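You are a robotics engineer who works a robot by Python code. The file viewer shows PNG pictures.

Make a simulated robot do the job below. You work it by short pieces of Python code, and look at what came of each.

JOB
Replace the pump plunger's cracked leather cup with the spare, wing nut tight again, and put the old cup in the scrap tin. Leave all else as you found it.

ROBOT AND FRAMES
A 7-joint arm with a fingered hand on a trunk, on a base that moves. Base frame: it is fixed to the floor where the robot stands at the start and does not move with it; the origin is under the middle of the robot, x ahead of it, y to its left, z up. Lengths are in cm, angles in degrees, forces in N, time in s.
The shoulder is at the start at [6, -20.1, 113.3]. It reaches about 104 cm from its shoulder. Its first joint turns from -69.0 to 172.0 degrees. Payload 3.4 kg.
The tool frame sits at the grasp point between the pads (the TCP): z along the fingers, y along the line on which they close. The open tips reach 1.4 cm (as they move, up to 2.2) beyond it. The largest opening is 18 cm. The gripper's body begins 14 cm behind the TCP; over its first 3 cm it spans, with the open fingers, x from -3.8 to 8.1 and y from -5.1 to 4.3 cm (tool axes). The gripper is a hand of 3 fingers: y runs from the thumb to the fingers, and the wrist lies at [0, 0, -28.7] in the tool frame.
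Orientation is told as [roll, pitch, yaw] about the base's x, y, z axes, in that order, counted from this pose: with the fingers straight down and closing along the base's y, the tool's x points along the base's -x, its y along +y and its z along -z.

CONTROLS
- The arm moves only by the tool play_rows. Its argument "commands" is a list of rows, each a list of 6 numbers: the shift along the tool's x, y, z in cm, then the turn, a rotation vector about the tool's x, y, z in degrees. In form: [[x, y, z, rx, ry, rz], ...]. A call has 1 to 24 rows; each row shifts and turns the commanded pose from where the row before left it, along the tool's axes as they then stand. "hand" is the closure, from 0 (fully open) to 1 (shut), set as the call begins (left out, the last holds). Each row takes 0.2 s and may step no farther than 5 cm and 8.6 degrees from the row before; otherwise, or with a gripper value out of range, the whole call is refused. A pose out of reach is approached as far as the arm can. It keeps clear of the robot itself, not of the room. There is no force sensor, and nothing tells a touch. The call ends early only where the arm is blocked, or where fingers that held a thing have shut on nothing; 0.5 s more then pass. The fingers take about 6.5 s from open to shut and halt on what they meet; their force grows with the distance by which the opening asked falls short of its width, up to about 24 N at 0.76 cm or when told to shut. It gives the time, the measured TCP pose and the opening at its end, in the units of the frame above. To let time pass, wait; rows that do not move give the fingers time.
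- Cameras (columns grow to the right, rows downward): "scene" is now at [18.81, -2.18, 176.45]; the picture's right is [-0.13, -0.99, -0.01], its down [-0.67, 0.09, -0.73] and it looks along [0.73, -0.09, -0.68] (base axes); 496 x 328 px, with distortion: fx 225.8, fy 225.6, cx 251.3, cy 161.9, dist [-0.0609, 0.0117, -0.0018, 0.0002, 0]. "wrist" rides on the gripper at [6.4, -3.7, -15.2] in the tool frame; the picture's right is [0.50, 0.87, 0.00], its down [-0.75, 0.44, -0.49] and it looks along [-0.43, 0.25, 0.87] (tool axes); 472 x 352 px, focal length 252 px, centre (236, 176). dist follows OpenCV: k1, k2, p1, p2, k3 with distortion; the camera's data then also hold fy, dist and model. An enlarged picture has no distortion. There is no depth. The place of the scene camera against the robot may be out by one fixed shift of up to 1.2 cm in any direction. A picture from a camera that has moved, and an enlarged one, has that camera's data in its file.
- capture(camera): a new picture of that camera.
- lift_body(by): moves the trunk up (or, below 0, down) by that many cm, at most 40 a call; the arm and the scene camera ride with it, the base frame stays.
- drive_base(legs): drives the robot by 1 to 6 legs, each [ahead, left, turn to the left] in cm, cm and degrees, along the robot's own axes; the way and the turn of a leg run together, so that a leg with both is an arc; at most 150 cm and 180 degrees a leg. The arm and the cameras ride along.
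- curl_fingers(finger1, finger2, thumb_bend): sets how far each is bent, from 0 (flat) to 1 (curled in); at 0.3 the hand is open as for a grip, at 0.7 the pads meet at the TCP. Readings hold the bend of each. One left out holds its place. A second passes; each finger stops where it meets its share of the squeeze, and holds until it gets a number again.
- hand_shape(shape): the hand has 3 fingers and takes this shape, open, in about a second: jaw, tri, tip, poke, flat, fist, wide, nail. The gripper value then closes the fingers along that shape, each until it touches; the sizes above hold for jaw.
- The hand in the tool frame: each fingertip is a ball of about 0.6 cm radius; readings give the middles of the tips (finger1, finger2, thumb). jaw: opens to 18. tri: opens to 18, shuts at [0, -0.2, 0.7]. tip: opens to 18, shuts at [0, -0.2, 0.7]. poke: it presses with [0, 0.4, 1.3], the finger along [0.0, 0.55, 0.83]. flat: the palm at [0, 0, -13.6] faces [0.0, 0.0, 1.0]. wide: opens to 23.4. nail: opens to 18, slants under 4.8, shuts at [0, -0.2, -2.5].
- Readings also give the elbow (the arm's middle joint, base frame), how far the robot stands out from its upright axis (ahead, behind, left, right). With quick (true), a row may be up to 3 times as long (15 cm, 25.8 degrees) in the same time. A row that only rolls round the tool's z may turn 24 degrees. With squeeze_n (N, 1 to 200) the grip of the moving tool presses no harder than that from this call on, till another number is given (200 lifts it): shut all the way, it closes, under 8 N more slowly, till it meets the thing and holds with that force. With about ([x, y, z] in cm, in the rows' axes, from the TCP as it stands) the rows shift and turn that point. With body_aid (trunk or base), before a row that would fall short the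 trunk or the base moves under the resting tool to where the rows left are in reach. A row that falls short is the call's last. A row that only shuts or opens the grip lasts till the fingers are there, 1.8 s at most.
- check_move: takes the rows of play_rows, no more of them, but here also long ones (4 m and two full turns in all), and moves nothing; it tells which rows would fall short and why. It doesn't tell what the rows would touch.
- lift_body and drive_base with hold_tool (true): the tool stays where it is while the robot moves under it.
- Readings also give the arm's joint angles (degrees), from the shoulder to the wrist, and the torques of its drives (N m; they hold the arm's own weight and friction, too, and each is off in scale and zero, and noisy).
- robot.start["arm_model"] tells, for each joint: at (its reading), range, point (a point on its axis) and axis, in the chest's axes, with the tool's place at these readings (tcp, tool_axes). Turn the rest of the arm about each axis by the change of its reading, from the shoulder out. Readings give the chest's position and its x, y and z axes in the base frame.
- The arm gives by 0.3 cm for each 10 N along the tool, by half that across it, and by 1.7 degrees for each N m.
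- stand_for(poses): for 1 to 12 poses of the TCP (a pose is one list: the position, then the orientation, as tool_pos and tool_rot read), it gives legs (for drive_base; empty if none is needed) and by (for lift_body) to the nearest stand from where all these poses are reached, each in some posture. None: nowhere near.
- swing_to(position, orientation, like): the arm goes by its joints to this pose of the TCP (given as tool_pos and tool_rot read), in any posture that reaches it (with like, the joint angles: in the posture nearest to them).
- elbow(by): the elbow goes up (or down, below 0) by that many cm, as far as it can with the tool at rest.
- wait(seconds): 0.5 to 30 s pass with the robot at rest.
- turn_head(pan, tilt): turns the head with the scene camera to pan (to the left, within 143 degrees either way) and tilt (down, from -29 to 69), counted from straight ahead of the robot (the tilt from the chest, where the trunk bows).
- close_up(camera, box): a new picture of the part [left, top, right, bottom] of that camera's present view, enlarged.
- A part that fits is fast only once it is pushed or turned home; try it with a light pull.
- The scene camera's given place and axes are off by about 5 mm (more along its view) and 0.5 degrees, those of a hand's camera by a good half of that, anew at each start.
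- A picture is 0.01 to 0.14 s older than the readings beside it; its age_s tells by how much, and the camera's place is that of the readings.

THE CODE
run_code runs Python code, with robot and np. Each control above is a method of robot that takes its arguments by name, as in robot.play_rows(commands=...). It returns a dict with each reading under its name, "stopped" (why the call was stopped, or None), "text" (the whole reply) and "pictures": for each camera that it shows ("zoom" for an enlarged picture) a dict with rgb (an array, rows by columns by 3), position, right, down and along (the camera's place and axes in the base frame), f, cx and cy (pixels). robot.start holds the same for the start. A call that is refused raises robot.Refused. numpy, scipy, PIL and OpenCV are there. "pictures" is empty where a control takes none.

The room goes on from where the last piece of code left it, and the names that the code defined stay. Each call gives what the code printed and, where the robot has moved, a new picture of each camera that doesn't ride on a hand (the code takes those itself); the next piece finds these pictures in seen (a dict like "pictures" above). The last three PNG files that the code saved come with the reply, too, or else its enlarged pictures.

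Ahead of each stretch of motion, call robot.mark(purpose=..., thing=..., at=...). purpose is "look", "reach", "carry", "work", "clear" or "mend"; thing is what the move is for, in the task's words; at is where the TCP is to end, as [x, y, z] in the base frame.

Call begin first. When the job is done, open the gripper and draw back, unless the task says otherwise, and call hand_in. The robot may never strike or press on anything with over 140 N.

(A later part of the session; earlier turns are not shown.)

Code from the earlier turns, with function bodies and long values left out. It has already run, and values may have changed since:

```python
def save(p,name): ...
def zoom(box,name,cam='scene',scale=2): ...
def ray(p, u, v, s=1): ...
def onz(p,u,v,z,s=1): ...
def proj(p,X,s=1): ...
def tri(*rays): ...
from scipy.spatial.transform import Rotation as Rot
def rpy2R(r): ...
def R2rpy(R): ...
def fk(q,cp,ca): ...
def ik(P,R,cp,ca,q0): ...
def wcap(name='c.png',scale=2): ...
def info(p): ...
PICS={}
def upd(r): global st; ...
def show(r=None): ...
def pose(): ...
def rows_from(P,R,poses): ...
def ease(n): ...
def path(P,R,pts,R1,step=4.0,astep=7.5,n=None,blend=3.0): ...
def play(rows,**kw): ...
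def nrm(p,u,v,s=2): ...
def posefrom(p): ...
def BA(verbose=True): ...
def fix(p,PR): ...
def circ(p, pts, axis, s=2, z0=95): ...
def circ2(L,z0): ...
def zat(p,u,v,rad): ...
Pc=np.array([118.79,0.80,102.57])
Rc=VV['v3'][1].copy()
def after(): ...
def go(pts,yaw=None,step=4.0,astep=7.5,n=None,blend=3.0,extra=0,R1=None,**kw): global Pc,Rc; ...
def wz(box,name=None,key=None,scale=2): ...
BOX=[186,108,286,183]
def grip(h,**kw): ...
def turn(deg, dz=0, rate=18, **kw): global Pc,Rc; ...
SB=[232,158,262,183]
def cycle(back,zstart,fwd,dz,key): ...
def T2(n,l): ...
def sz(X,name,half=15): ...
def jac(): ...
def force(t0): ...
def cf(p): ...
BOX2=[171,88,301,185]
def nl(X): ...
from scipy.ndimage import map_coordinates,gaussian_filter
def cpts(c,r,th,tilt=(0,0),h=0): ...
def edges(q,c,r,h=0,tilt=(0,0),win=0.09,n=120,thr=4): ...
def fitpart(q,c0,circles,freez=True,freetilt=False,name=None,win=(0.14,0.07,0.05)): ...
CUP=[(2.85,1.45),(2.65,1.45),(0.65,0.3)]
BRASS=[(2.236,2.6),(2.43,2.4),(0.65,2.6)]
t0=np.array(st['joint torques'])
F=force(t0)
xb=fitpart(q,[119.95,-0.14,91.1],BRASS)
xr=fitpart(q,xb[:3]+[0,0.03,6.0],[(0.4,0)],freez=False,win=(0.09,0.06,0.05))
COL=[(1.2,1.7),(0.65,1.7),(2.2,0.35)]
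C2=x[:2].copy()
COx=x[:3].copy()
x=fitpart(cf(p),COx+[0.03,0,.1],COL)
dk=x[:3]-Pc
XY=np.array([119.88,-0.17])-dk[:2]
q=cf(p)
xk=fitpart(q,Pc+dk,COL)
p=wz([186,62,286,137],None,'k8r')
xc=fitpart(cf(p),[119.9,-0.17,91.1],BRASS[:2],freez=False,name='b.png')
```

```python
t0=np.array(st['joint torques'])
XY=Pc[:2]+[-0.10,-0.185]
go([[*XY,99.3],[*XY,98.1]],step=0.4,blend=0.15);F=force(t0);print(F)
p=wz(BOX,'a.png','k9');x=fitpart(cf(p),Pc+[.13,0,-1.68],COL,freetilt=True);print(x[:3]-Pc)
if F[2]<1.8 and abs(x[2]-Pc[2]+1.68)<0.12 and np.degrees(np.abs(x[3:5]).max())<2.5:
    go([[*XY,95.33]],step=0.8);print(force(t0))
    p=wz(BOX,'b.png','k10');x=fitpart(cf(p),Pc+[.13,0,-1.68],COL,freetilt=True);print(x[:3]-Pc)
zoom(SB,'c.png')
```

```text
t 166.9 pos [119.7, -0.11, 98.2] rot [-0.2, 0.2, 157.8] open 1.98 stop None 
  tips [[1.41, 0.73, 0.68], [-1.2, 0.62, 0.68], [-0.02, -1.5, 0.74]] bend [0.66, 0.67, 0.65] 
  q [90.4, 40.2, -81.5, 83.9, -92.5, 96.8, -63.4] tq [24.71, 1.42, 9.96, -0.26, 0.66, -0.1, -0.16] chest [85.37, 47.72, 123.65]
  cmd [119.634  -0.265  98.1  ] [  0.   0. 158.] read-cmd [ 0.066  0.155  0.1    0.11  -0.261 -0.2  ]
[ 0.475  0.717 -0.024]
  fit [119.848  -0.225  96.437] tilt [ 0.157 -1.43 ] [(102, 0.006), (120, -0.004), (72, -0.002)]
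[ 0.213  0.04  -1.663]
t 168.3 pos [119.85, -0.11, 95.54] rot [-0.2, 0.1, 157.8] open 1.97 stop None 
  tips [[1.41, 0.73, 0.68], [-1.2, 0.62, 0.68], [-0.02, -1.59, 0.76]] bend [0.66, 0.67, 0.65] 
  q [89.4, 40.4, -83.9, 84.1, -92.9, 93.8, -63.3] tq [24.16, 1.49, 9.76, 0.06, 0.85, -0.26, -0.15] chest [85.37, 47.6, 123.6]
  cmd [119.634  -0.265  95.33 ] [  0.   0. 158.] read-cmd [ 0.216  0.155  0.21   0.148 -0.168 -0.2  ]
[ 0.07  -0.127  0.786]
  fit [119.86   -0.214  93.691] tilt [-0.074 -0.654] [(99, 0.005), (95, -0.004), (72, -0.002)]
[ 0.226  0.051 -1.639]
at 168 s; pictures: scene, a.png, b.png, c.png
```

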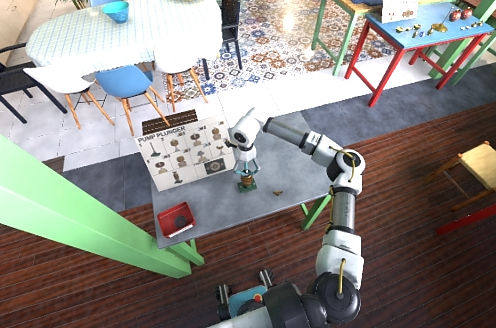

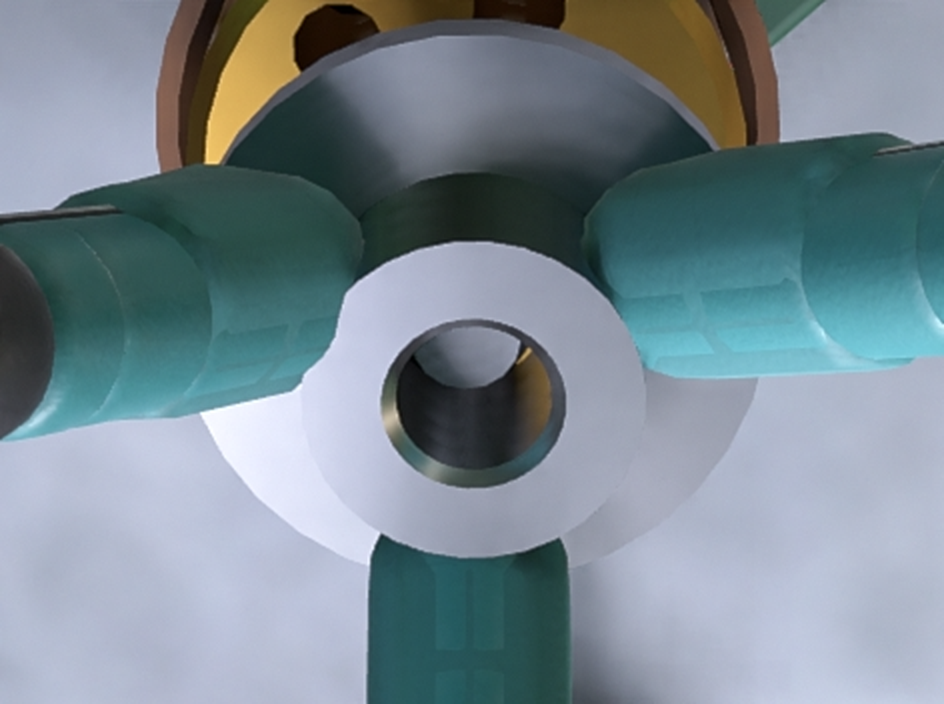

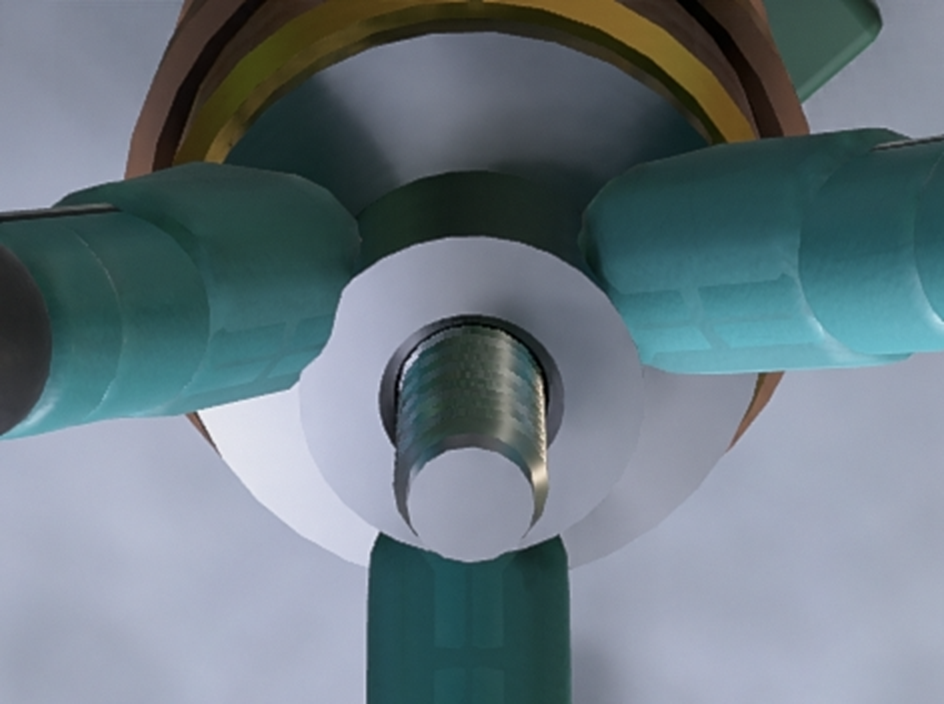

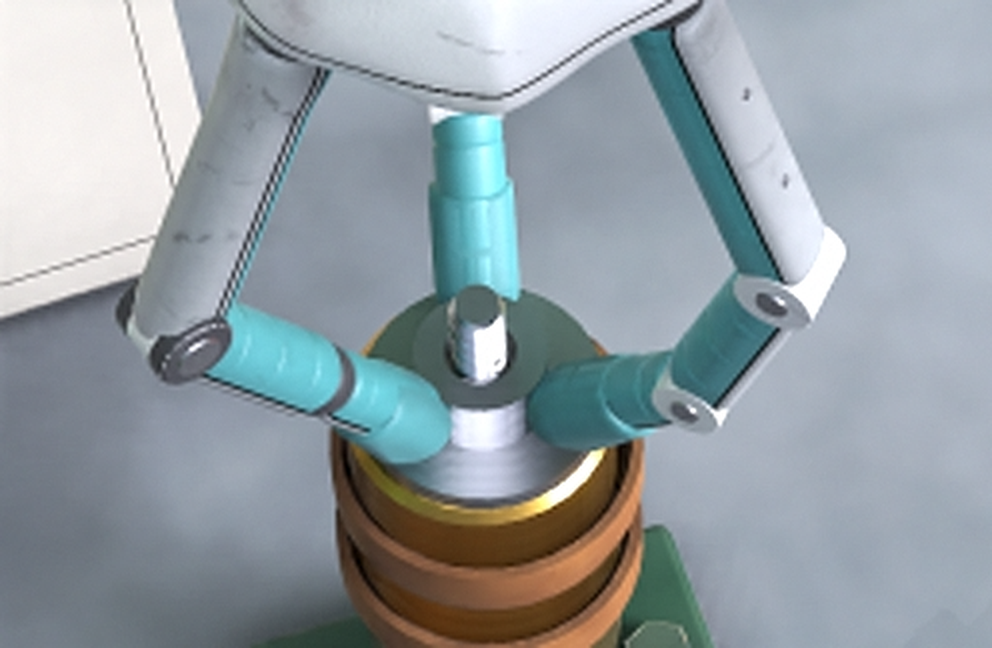

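```python
robot.mark(purpose='clear',thing='steel collar of the plunger',at=[119.7,-0.2,95.3])
grip(0.76)
p=wz(BOX,'a.png','k11');q=cf(p);xk=fitpart(q,[119.85,-0.21,93.69],COL);xr=fitpart(q,xk[:3]+[0,0,3.42],[(0.4,0)],freez=False,win=(0.09,0.06,0.05));print('rod-collar',xr[:3]-xk[:3])
q=cf(PICS['n0']);x0=fitpart(q,[119.9,-0.05,93.72],[COL[2],(1.2,0.35)]);ax=x0[:2]
print('hubtop',circ2([(q,[(335,424),(600,424),(467,301),(467,546)])],96.8),'ch',circ2([(q,[(377,427),(556,427),(467,343),(467,508)])],96.8),'bot',circ2([(q,[(467,222),(328,340),(606,340)])],95.4))
NUT=[(0.95,1.35),(0.635,1.35)]
x=fitpart(cf(PICS['n11']),[104.62,-4.78,80.05],NUT);NUx=x[:3].copy()
q=cf(PICS['n11']);d=onz(q,548,527,81.5,2)-onz(q,418,325,81.5,2);print('wing az',np.degrees(np.arctan2(d[1],d[0])))
robot.mark(purpose='reach',thing='wing nut',at=[104.6,-4.8,81.6])
N2=np.array([104.62,-4.8])
go([[*XY,101.5],[*N2,101.5],[*N2,85.3]],yaw=214,step=3.0,blend=4.5)
p=wz([186,85,286,160],'b.png','m0');zoom(SB,'c.png')
```

```text
t 169.7 pos [119.91, -0.11, 95.33] rot [-0.2, 0.2, 157.8] open 4.53 stop None 
  tips [[2.36, 1.3, 0.67], [-2.52, 1.35, 0.74], [0.03, -2.81, 0.77]] bend [0.61, 0.6, 0.6] 
  q [89.4, 40.4, -84.0, 84.1, -92.9, 93.7, -63.3] tq [24.55, 1.36, 10.41, 0.3, 0.8, -0.14, -0.13] chest [85.36, 47.6, 123.59]
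  cmd [119.634  -0.265  95.33 ] [  0.   0. 158.] read-cmd [ 0.276  0.155  0.     0.11  -0.261 -0.2  ]
  fit [119.814  -0.212  93.714] tilt [-0. -0.] [(106, 0.002), (92, -0.007), (106, -0.004)]
  fit [119.851  -0.193  97.134] tilt [-0.  0.] [(115, 0.001)]
rod-collar [0.037 0.019 3.42 ]
  fit [119.895  -0.071  93.703] tilt [-0.  0.] [(73, -0.001), (76, 0.0)]
hubtop (array([96.747,  0.943]), np.float64(0.02)) ch (array([96.749,  0.636]), np.float64(0.011)) bot (array([95.444,  1.055]), np.float64(0.01))
  fit [104.616  -4.782  80.039] tilt [0. 0.] [(110, 0.0), (120, -0.001)]
wing az -141.31996518012468
t 173.3 pos [104.92, -4.76, 85.2] rot [0.1, 0.2, -146.1] open 4.42 stop None 
  tips [[2.32, 1.42, 0.69], [-2.41, 1.41, 0.77], [0.03, -2.81, 0.77]] bend [0.61, 0.6, 0.6] 
  q [79.6, 62.4, -86.7, 99.5, -97.5, 83.0, -125.4] tq [18.1, 4.14, 10.19, 1.08, 0.71, -0.14, -0.12] chest [85.27, 47.69, 123.43]
  cmd [104.62  -4.8   85.3 ] [   0.    0. -146.] read-cmd [ 0.3    0.04  -0.1    0.029 -0.222 -0.1  ]
at 173 s; pictures: scene, a.png, b.png, c.png
```

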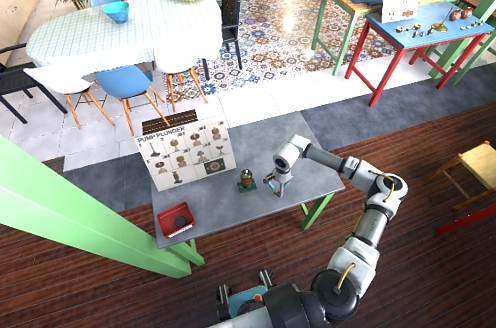

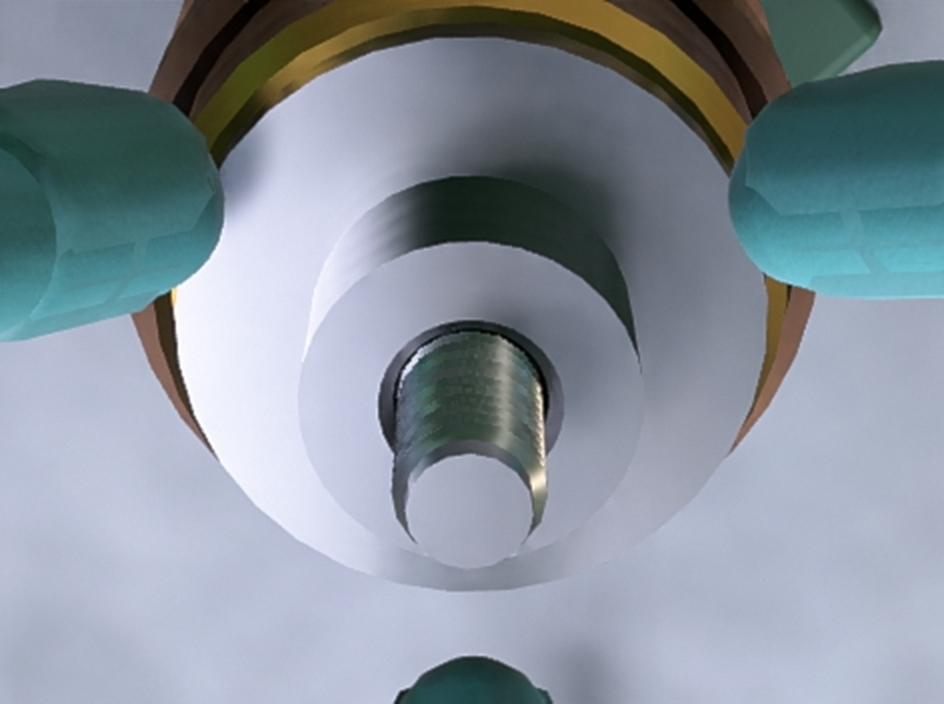

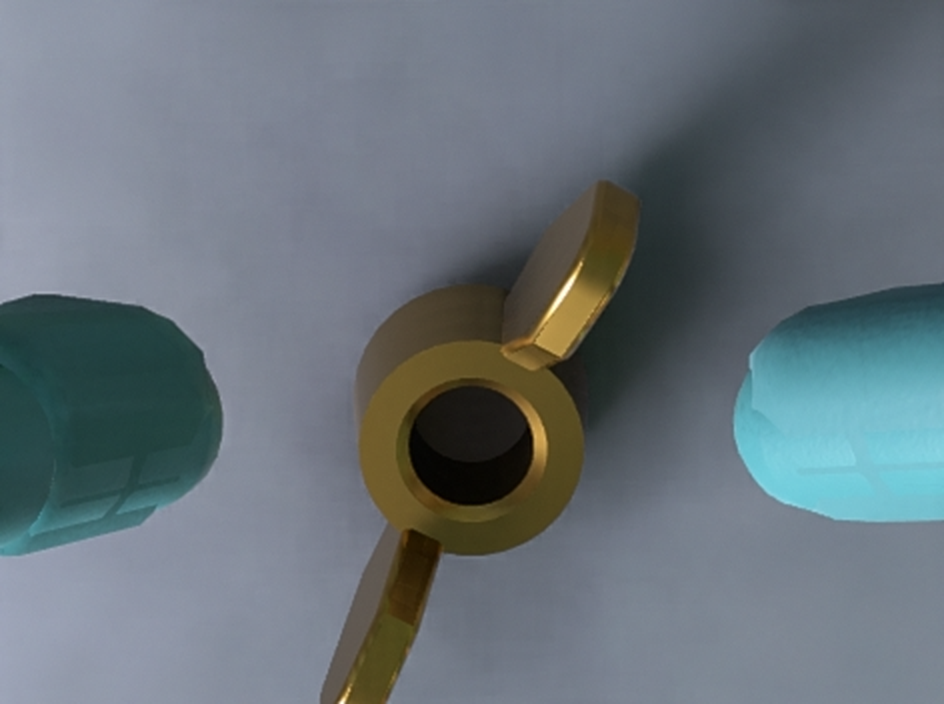

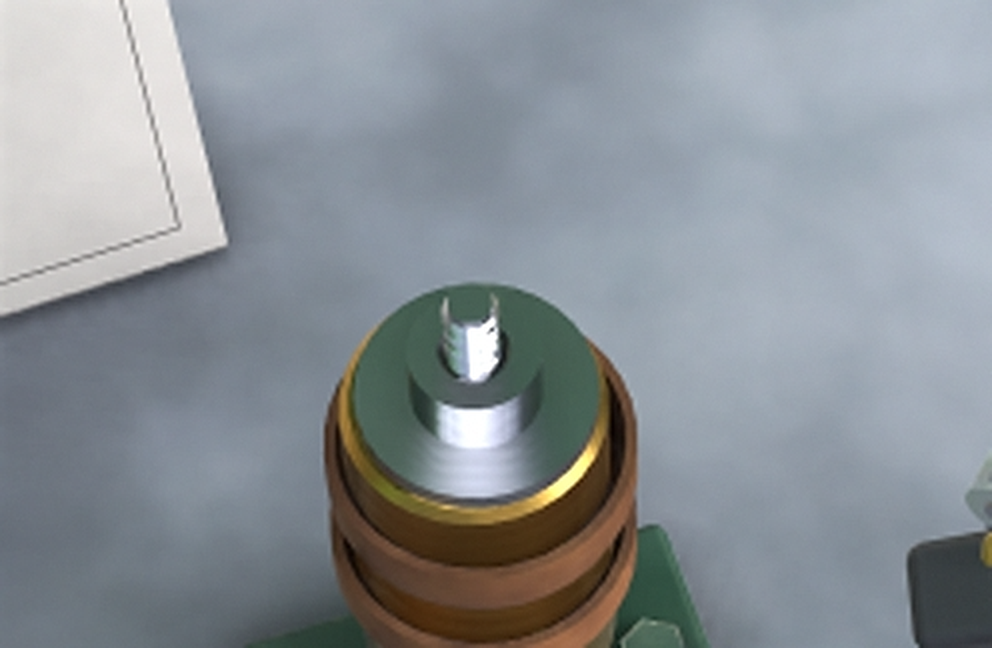

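```python
q=cf(PICS['m0']);c=onz(q,471,449,81.4,2);x=fitpart(q,c-[0,0,1.35],NUT);x1=fitpart(q,c-[0,0,1.35],NUT,freez=False)
d=onz(q,533,355,81.45,2)-onz(q,421,535,81.45,2);az=np.degrees(np.arctan2(d[1],d[0]));print('wing az',az)
N2=(x[:2]+x1[:2])/2;yw=214+((az-214+30)%60-30);print(N2,yw)
t0=np.array(st['joint torques'])
go([[*N2,81.5]],yaw=yw,step=1.3);print(force(t0))
grip(1.0,squeeze_n=12)
p=wz(BOX,None,'m1');x=fitpart(cf(p),[*N2,80.08],NUT,name='a.png');dk=Rc.T@(x[:3]-Pc);print(dk)
robot.mark(purpose='carry',thing='wing nut',at=[119.9,-0.1,97.5])
Y0=259
XY=np.array([119.87,-0.15])-(rpy2R([0,0,Y0])@dk)[:2]*0.5
go([[*N2,102],[*XY,102],[*XY,99.7]],yaw=Y0,step=3.0,blend=6)
p=wz([171,75,301,183],'b.png','m2');wz(BOX,None,'m2n');wz([186,75,286,150],None,'m2r')
zoom([232,152,262,183],'c.png')
```

```text
fit [104.605  -4.779  80.087] tilt [0. 0.] [(112, -0.001), (105, 0.002)]
  fit [104.599  -4.791  80.05 ] tilt [-0.  0.] [(113, 0.0), (105, 0.003)]
wing az 33.40948379572385
[104.602  -4.785] 213.40948379572384
t 174.6 pos [104.65, -4.7, 81.44] rot [-0.2, 0.1, -146.6] open 4.42 stop None 
  tips [[2.32, 1.42, 0.69], [-2.41, 1.41, 0.77], [0.03, -2.81, 0.77]] bend [0.61, 0.6, 0.6] 
  q [76.2, 61.5, -87.7, 97.8, -99.5, 79.4, -125.2] tq [17.97, 4.55, 9.42, 1.32, 0.71, -0.18, -0.13] chest [85.28, 47.69, 123.42]
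  cmd [104.602  -4.785  81.5  ] [   0.       0.    -146.591] read-cmd [ 0.048  0.085 -0.06   0.222  0.027 -0.009]
[-0.033 -0.265  1.053]
t 176.8 pos [104.63, -4.69, 81.44] rot [-0.2, 0.1, -146.6] open 1.77 stop None 
  tips [[1.19, 0.71, 0.62], [-0.98, 0.53, 0.59], [0.0, -1.29, 0.63]] bend [0.66, 0.68, 0.66] 
  q [76.2, 61.5, -87.7, 97.9, -99.5, 79.3, -125.2] tq [18.71, 4.34, 9.75, 1.41, 0.78, -0.17, -0.1] chest [85.27, 47.69, 123.42]
  cmd [104.602  -4.785  81.5  ] [   0.       0.    -146.591] read-cmd [ 0.028  0.095 -0.06   0.222  0.027 -0.009]
  fit [104.572  -4.888  80.05 ] tilt [-0. -0.] [(29, -0.002), (44, -0.001)]
[-0.081  0.069  1.45 ]
t 180.4 pos [119.97, 0.1, 99.82] rot [0.3, 0.0, -101.1] open 1.84 stop None 
  tips [[1.19, 0.71, 0.62], [-0.94, 0.55, 0.55], [-0.03, -1.38, 0.61]] bend [0.67, 0.68, 0.66] 
  q [92.9, 39.8, -82.5, 83.6, -90.9, 97.4, -164.1] tq [24.32, 0.17, 9.97, -0.36, 0.74, -0.2, -0.07] chest [85.37, 47.7, 123.46]
  cmd [119.844  -0.104  99.7  ] [   0.    0. -101.] read-cmd [ 0.126  0.204  0.12  -0.057 -0.294 -0.1  ]
at 180 s; pictures: scene, a.png, b.png, c.png
```

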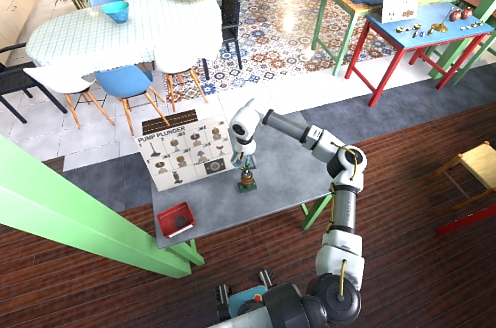

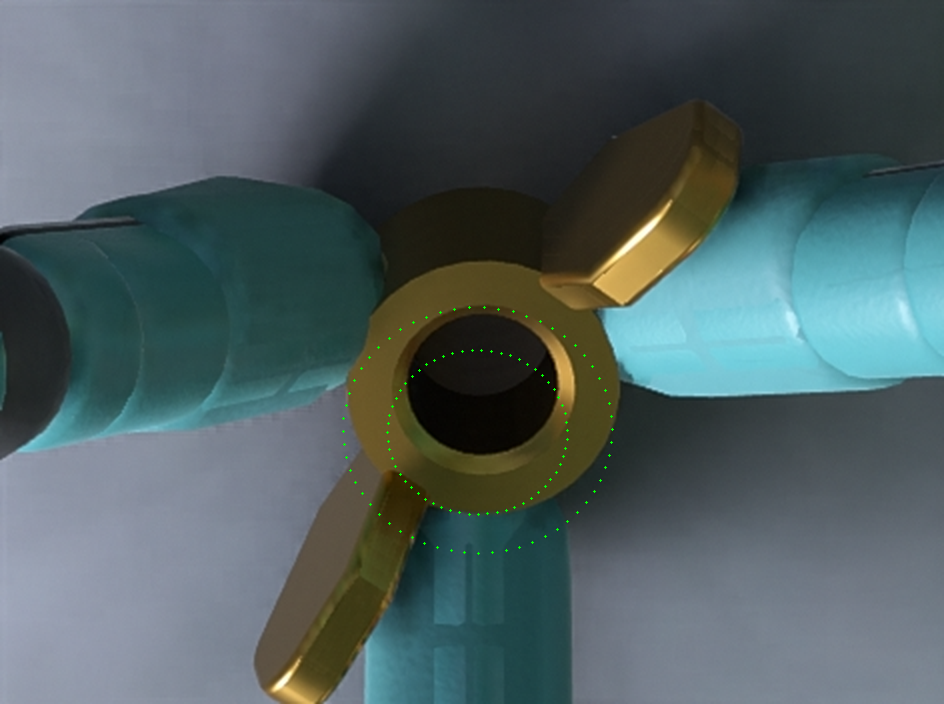

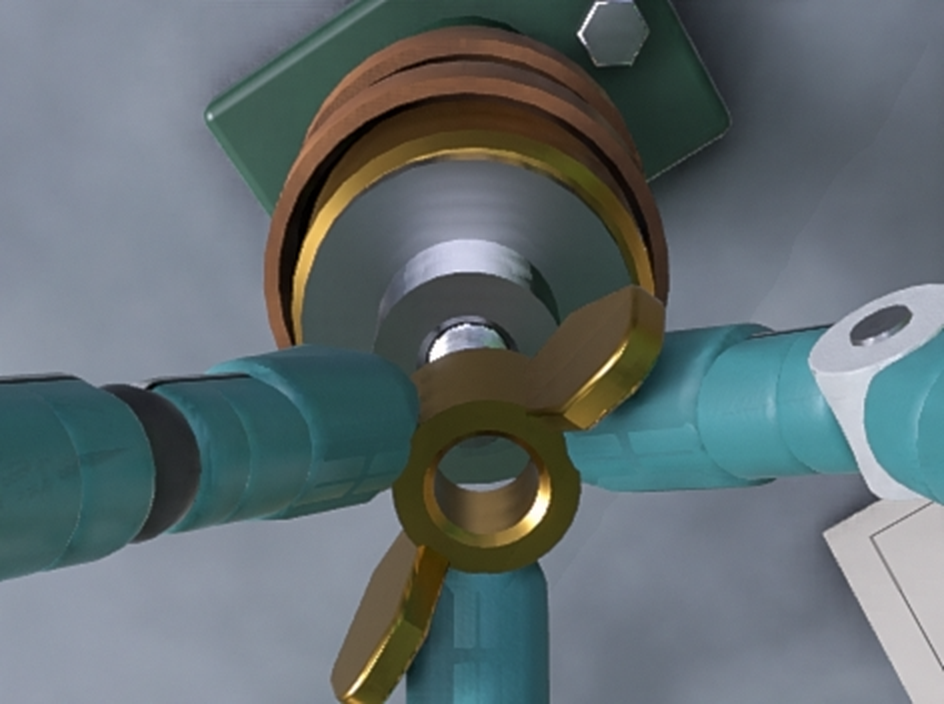

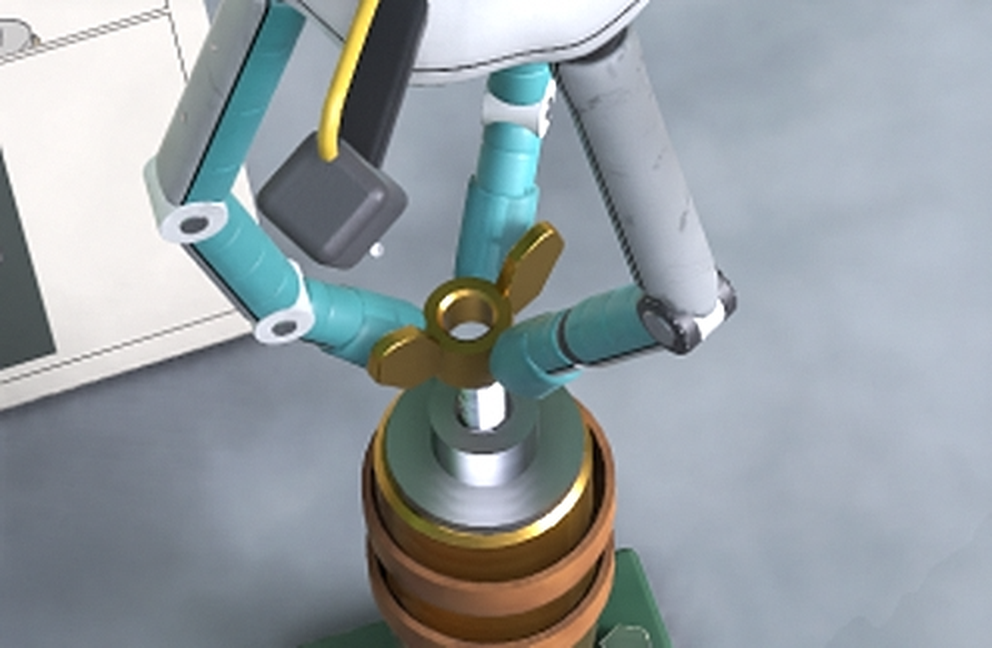

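```python
NUT2=NUT+[(1.055,0.04)]
q=cf(PICS['m1']);c=onz(q,483,390,81.43,2);x=fitpart(q,c-[0,0,1.35],NUT,name='a.png');print('m1',PICS['m1']['Rc'].T@(x[:3]-PICS['m1']['Pc']))
q=cf(PICS['m2']);c=onz(q,487,488,99.63,2)
q=cf(PICS['m2n']);xn=fitpart(q,c-[0,0,1.35],NUT,name='b.png');print('m2',Rc.T@(xn[:3]-Pc))
q=cf(PICS['m2r']);xc=fitpart(q,[119.85,-0.15,93.7],COL+[(1.2,.35)],freez=False,name='c.png');fitpart(q,xc[:3],COL+[(1.2,.35)])
fitpart(q,[119.9,-0.15,91.12],BRASS[:2]);fitpart(q,[119.8,-0.2,90.8],CUP[:2])
```

```text
fit [104.773  -4.568  80.164] tilt [-0.  0.] [(108, -0.001), (105, 0.0)]
m1 [ 0.263 -0.086  1.336]
  fit [119.903   0.106  98.244] tilt [0. 0.] [(101, -0.0), (102, 0.002)]
m2 [0.217 0.018 1.456]
  fit [119.787  -0.113  93.7  ] tilt [0. 0.] [(57, -0.007), (59, -0.008), (68, 0.003), (66, 0.008)]
  fit [119.785  -0.109  93.716] tilt [0. 0.] [(59, -0.007), (58, -0.008), (71, 0.002), (68, 0.007)]
  fit [119.831  -0.044  91.264] tilt [-0. -0.] [(66, 0.005), (67, -0.003)]
  fit [119.756  -0.104  90.824] tilt [-0. -0.] [(84, 0.005), (72, -0.004)]
at 180 s; pictures: a.png, b.png, c.png
```

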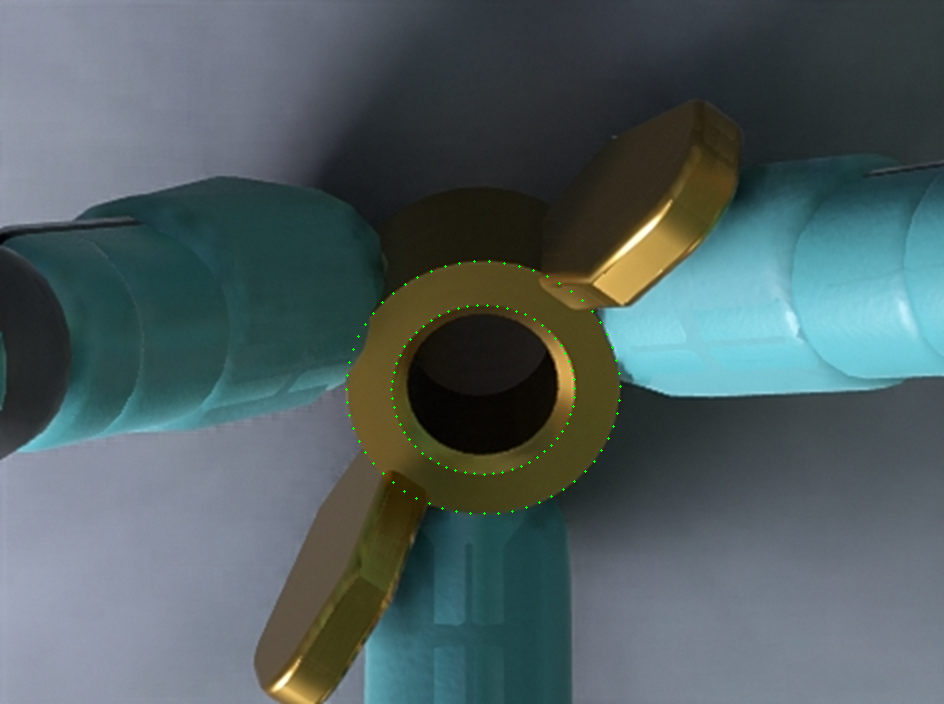

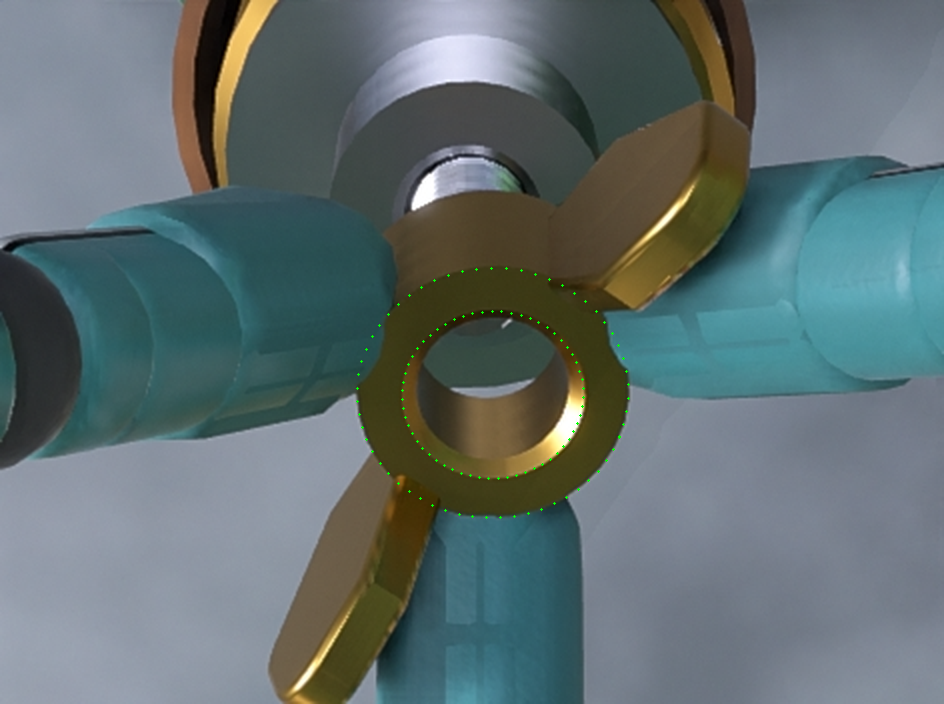

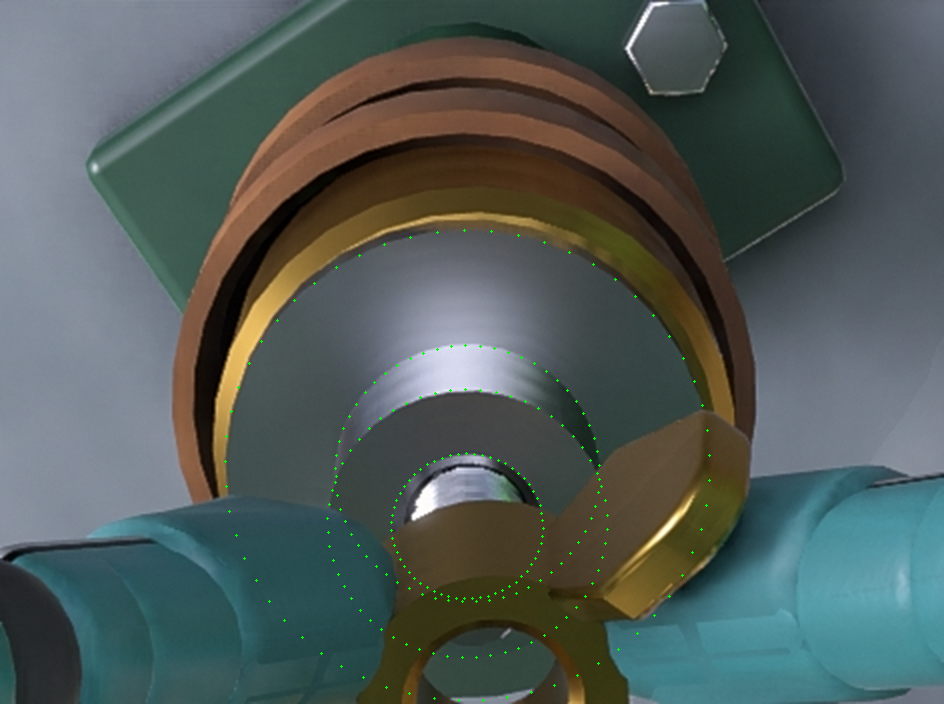

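```python
t0=np.array(st['joint torques'])
XY=Pc[:2]+[-0.09,-0.21]
go([[*XY,99.2],[*XY,98.0]],step=0.4,blend=0.15);F=force(t0);print(F)
p=wz(BOX,'a.png','m3');x=fitpart(cf(p),Pc+[.07,.2,-1.44],NUT);print(x[:3]-Pc)
if F[2]<1.5 and abs(x[2]-Pc[2]+1.42)<0.15:
    go([[*XY,97.35]],n=3);print(force(t0))
    p=wz(BOX,'b.png','m4');x=fitpart(cf(p),Pc+[.07,.2,-1.42],NUT);print(x[:3]-Pc)
zoom(SB,'c.png')
```

```text
t 182.6 pos [119.75, -0.14, 98.0] rot [0.3, -0.1, -101.1] open 1.84 stop None 
  tips [[1.19, 0.71, 0.62], [-0.95, 0.61, 0.66], [0.0, -1.21, 0.58]] bend [0.66, 0.68, 0.66] 
  q [91.4, 40.3, -83.0, 84.0, -91.8, 95.9, -164.2] tq [24.02, 1.48, 10.07, 0.03, 0.92, 0.14, -0.07] chest [85.37, 47.7, 123.46]
  cmd [119.754  -0.314  98.   ] [   0.    0. -101.] read-cmd [-0.004  0.174  0.    -0.156 -0.275 -0.1  ]
[ 1.349 -0.319 -0.572]
  fit [119.862  -0.12   96.558] tilt [0. 0.] [(97, -0.003), (96, 0.003)]
[ 0.108  0.193 -1.442]
t 183.5 pos [119.89, -0.13, 97.49] rot [0.3, -0.1, -101.1] open 1.62 stop None 
  tips [[1.19, 0.71, 0.62], [-0.95, 0.61, 0.66], [0.09, -1.3, 0.55]] bend [0.67, 0.68, 0.66] 
  q [91.0, 40.2, -83.1, 83.9, -92.2, 95.5, -164.3] tq [23.31, 0.32, 9.63, 0.04, 0.94, -0.17, -0.16] chest [85.37, 47.69, 123.46]
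  cmd [119.754  -0.314  97.35 ] [   0.    0. -101.] read-cmd [ 0.136  0.184  0.14  -0.156 -0.275 -0.1  ]
[ 0.234 -0.915  1.149]
  fit [119.827  -0.102  95.947] tilt [0. 0.] [(100, -0.003), (93, 0.004)]
[ 0.073  0.211 -1.403]
at 183 s; pictures: scene, a.png, b.png, c.png
```

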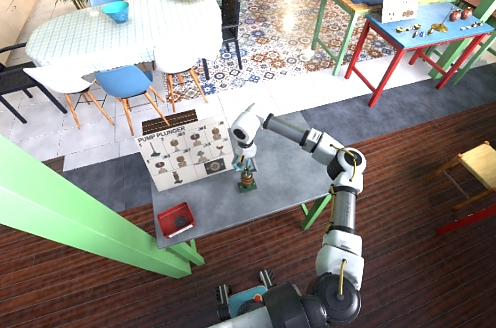

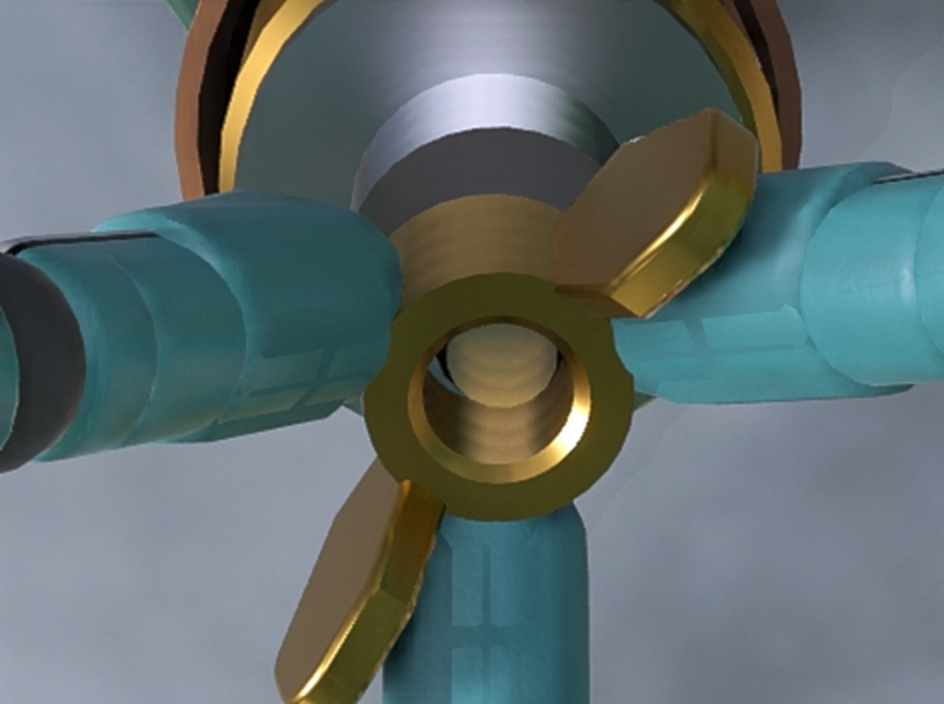

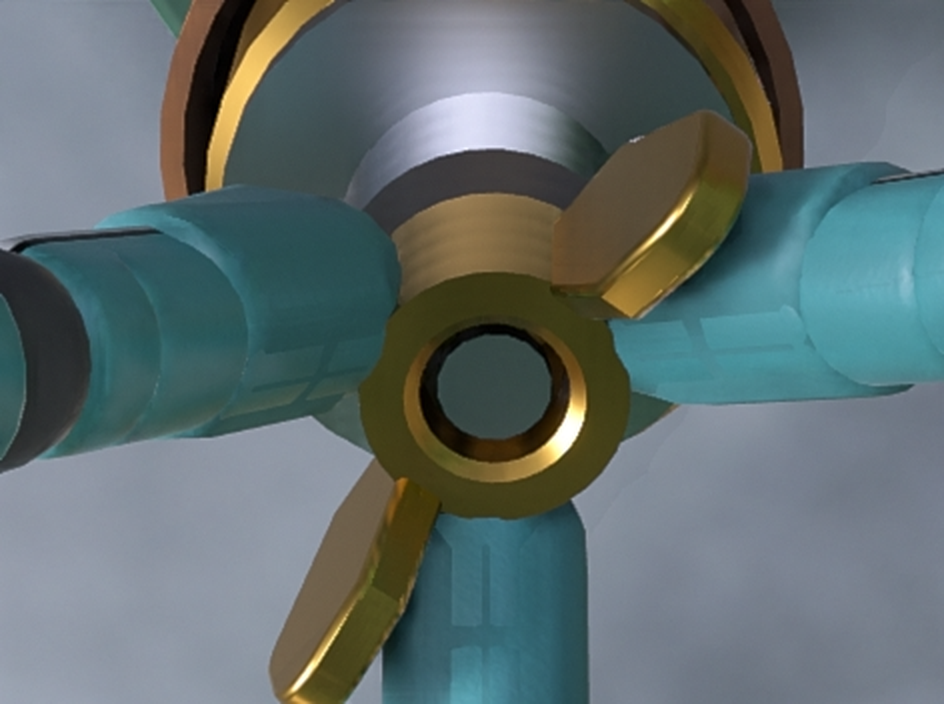

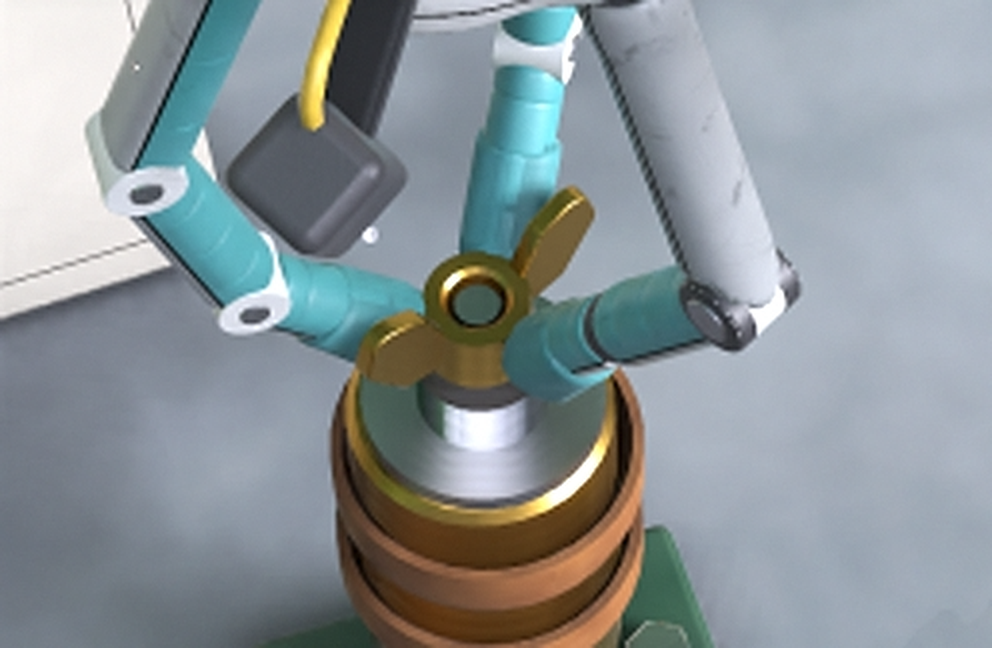

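```python
robot.mark(purpose='work',thing='wing nut (screw on and tighten)',at=[119.85,-0.1,96.8])
RD=np.array([119.83,-0.10])
def nutstate(p,guess=None):
    q=cf(p);best=None
    xr=fitpart(q,[*(RD if guess is None else guess),97.13],[(0.4,0)],freez=False,win=(0.09,0.06,0.05))
    # nut top on the rod's axis: height
    zs=np.arange(96.55,97.6,0.01);im=gaussian_filter(q['rgb'].astype(float),(0.7,0.7,0));th=np.linspace(0,6.283,180);sc=[]
    for z in zs:
        s=0
        for r in (0.95,0.635):
            V=[]
            for dr in (-.015,.015):
                uv=proj(q,cpts([xr[0],xr[1],z],r+dr,th));V.append(np.stack([map_coordinates(im[...,k],[uv[:,1]-.5,uv[:,0]-.5],order=1) for k in range(3)],-1))
            s+=np.sqrt(np.linalg.norm(V[0]-V[1],axis=1)).mean()
        sc.append(s)
    z=zs[np.argmax(sc)];print('  rod',xr[:2],'nut top - rod top',round(z-97.13,3));return xr[:2],z-97.13
for k,uv in (('n0',(467,450)),('n4',(473,441)),('c3a',(470,423)),('c4a',(467,420)),('c5a',(469,420)),('m4',(494,387))):
    print(k);nutstate(PICS[k],onz(cf(PICS[k]),*uv,97.13,2)[:2])
d=Rc.T@np.r_[RD-Pc[:2],0]
def screwposes(n):
    out=[]
    for s in ease(n):
        R=Rc@Rot.from_euler('z',326*s,degrees=True).as_matrix();k=1-0.6*np.clip((s-0.3)/0.7,0,1)
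        out.append((np.r_[RD,Pc[2]-0.1*min(1,s/0.05)-0.18*s]-R@d*k,R))
    return out
try:
    ps_=screwposes(24);play(rows_from(Pc,Rc,ps_))
except robot.Refused as e:
    print('refused',e);ps_=screwposes(24)
    rows=[[0,0,r[2],0,0,r[5]] for r in rows_from(Pc,Rc,ps_)]
    try:
        play(rows,about=[float(d[0]),float(d[1]),0]);ps_=[(np.r_[RD,ps_[-1][0][2]]-ps_[-1][1]@d,ps_[-1][1])]
    except robot.Refused as e:
        print('refused',e);ps_=screwposes(43);play(rows_from(Pc,Rc,ps_))
Pc,Rc=ps_[-1];after()
p=wz(BOX,'a.png','m5');zoom(SB,'b.png')
```

```text
n0
  fit [119.906  -0.067  97.13 ] tilt [-0. -0.] [(98, 0.003)]
  rod [119.906  -0.067] nut top - rod top -0.39
n4
  fit [119.967  -0.014  97.13 ] tilt [-0. -0.] [(96, 0.007)]
  rod [119.967  -0.014] nut top - rod top -0.26
c3a
  fit [119.887  -0.008  97.13 ] tilt [-0. -0.] [(114, 0.004)]
  rod [119.887  -0.008] nut top - rod top -0.14
c4a
  fit [119.856  -0.021  97.13 ] tilt [ 0. -0.] [(117, 0.002)]
  rod [119.856  -0.021] nut top - rod top 0.0
c5a
  fit [119.929  -0.027  97.13 ] tilt [-0. -0.] [(120, 0.007)]
  rod [119.929  -0.027] nut top - rod top 0.14
m4
  fit [119.818  -0.082  97.13 ] tilt [-0. -0.] [(120, 0.002)]
  rod [119.818  -0.082] nut top - rod top 0.22
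t 188.8 pos [120.01, -0.14, 97.27] rot [0.5, -0.1, -67.4] open 1.77 stop None 
  tips [[1.19, 0.86, 0.56], [-0.95, 0.61, 0.66], [0.09, -1.3, 0.55]] bend [0.67, 0.68, 0.66] 
  q [88.2, 39.8, -79.1, 83.8, -94.4, 97.3, 161.7] tq [22.02, 0.43, 8.51, 1.31, 1.27, -0.09, 0.02] chest [85.33, 47.69, 123.45]
  cmd [119.852  -0.188  97.07 ] [  0.   0. -67.] read-cmd [ 0.158  0.048  0.2    0.102 -0.5   -0.4  ]
at 189 s; pictures: scene, a.png, b.png
```

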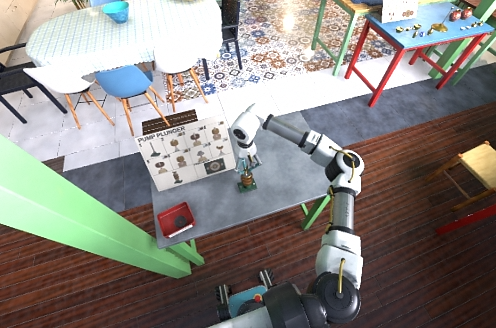

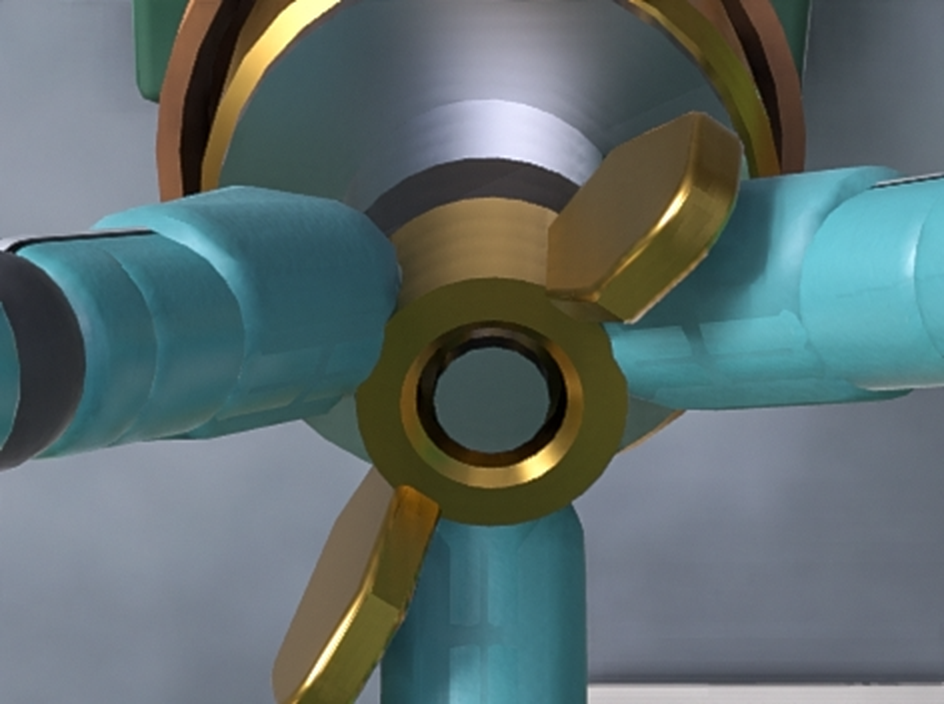

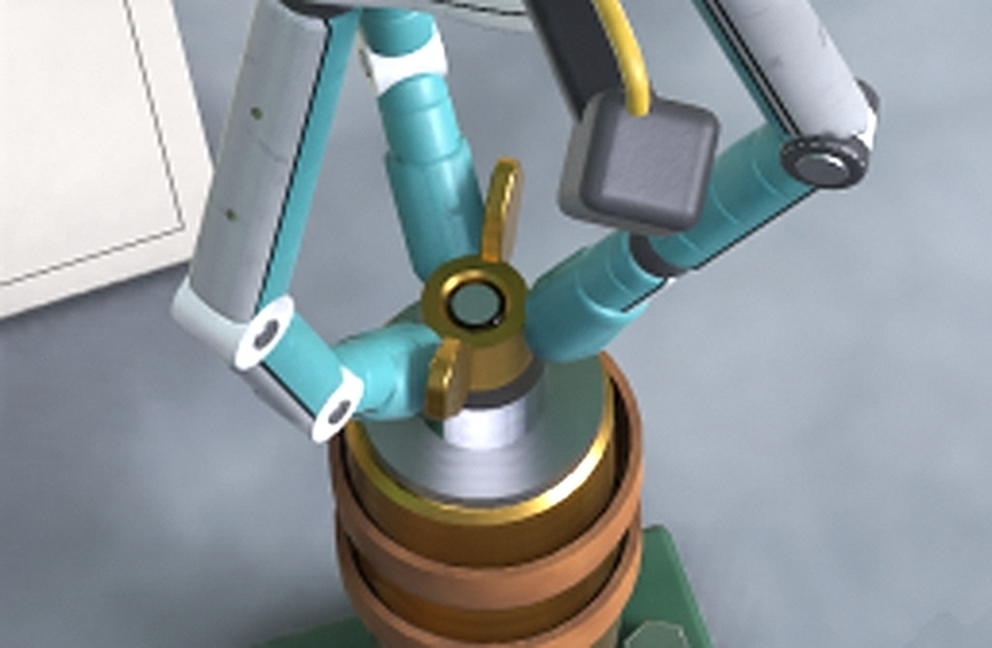

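```python
q=cf(PICS['m5']);rd,h=nutstate(PICS['m5'],onz(q,491,400,97.13,2)[:2])
def wingaz(p,a,b,h):
    q=cf(p);d=onz(q,*a,97.15+h,2)-onz(q,*b,97.15+h,2);return np.degrees(np.arctan2(d[1],d[0]))%180
print(wingaz(PICS['m5'],(566,303),(418,494),h),wingaz(PICS['n0'],(345,422),(589,420),-.39))
```

```text
fit [119.746   0.036  97.13 ] tilt [0. 0.] [(120, -0.001)]
  rod [119.746   0.036] nut top - rod top 0.08
107.76191604342452 51.39836354710866
at 189 s; pictures: none, as the robot has not moved
```

```python
def turn2(deg,P1,rate=22,**kw):
    global Pc,Rc
    n=1
    while np.diff(np.r_[0,ease(n)]).max()*abs(deg)/rate>1:n+=1
    P1=np.array(P1,float)
    ps_=[(Pc+(P1-Pc)*s,Rc@Rot.from_euler('z',-deg*s,degrees=True).as_matrix()) for s in ease(n)]
    r=play(rows_from(Pc,Rc,ps_),**kw);Pc,Rc=ps_[-1];after();return r
RD=np.array([119.83,-0.06])
grip(0.69)
turn2(294.8,[*RD,97.28],rate=23)
p=wz(BOX,'a.png','m6');rd,h=nutstate(p)
grip(1.0,squeeze_n=12)
turn2(-302,[*RD,97.13])
p=wz(BOX,'b.png','m7');zoom(SB,'c.png')
```

```text
t 190.3 pos [120.11, -0.13, 97.14] rot [0.4, -0.1, -66.9] open 5.52 stop None 
  tips [[2.8, 1.73, 0.68], [-3.01, 1.68, 0.75], [-0.01, -3.45, 0.71]] bend [0.58, 0.58, 0.58] 
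  q [88.1, 39.8, -79.1, 83.8, -94.4, 97.3, 161.5] tq [24.86, 1.94, 9.79, 0.03, 0.78, -0.11, -0.1] chest [85.35, 47.7, 123.45]
  cmd [119.852  -0.188  97.07 ] [  0.   0. -67.] read-cmd [ 0.258  0.058  0.07   0.065 -0.407  0.1  ]
t 194.2 pos [119.87, 0.14, 97.22] rot [0.2, 0.3, -132.1] open 5.59 stop None 
  tips [[2.8, 1.73, 0.68], [-3.01, 1.68, 0.75], [-0.01, -3.45, 0.71]] bend [0.58, 0.58, 0.58] 
  q [90.5, 40.2, -82.7, 84.3, -92.3, 95.6, -133.0] tq [24.35, 1.39, 10.32, 0.15, 0.9, -0.07, -0.15] chest [85.36, 47.71, 123.45]
  cmd [119.83  -0.06  97.28] [   0.     0.  -132.2] read-cmd [ 0.04   0.2   -0.06   0.088 -0.35   0.099]
  fit [119.815  -0.082  97.13 ] tilt [-0.  0.] [(70, 0.002)]
  rod [119.815  -0.082] nut top - rod top 0.11
t 196.7 pos [119.86, 0.15, 97.24] rot [0.2, 0.3, -132.0] open 1.52 stop None 
  tips [[1.15, 0.54, 0.75], [-1.28, 0.66, 0.76], [-0.08, -1.11, 0.75]] bend [0.67, 0.67, 0.67] 
  q [90.5, 40.1, -82.7, 84.2, -92.3, 95.6, -133.1] tq [25.44, 0.77, 10.73, -0.57, 0.53, -0.66, -0.02] chest [85.32, 47.72, 123.45]
  cmd [119.83  -0.06  97.28] [   0.     0.  -132.2] read-cmd [ 0.03   0.21  -0.04   0.089 -0.35   0.199]
t 200.7 pos [119.86, 0.05, 97.24] rot [0.3, 0.0, -74.4] open 1.52 stop None 
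  tips [[1.07, 0.7, 0.7], [-1.28, 0.59, 0.71], [-0.08, -1.11, 0.75]] bend [0.67, 0.67, 0.67] 
  q [88.5, 39.9, -79.5, 84.2, -94.1, 97.4, 169.3] tq [23.91, -0.17, 10.98, 1.08, 1.31, -1.02, -0.02] chest [85.4, 47.59, 123.37]
  cmd [119.83  -0.06  97.13] [  0.    0.  -74.2] read-cmd [ 0.03   0.11   0.11   0.081 -0.289 -0.2  ]
at 201 s; pictures: scene, a.png, b.png, c.png
```

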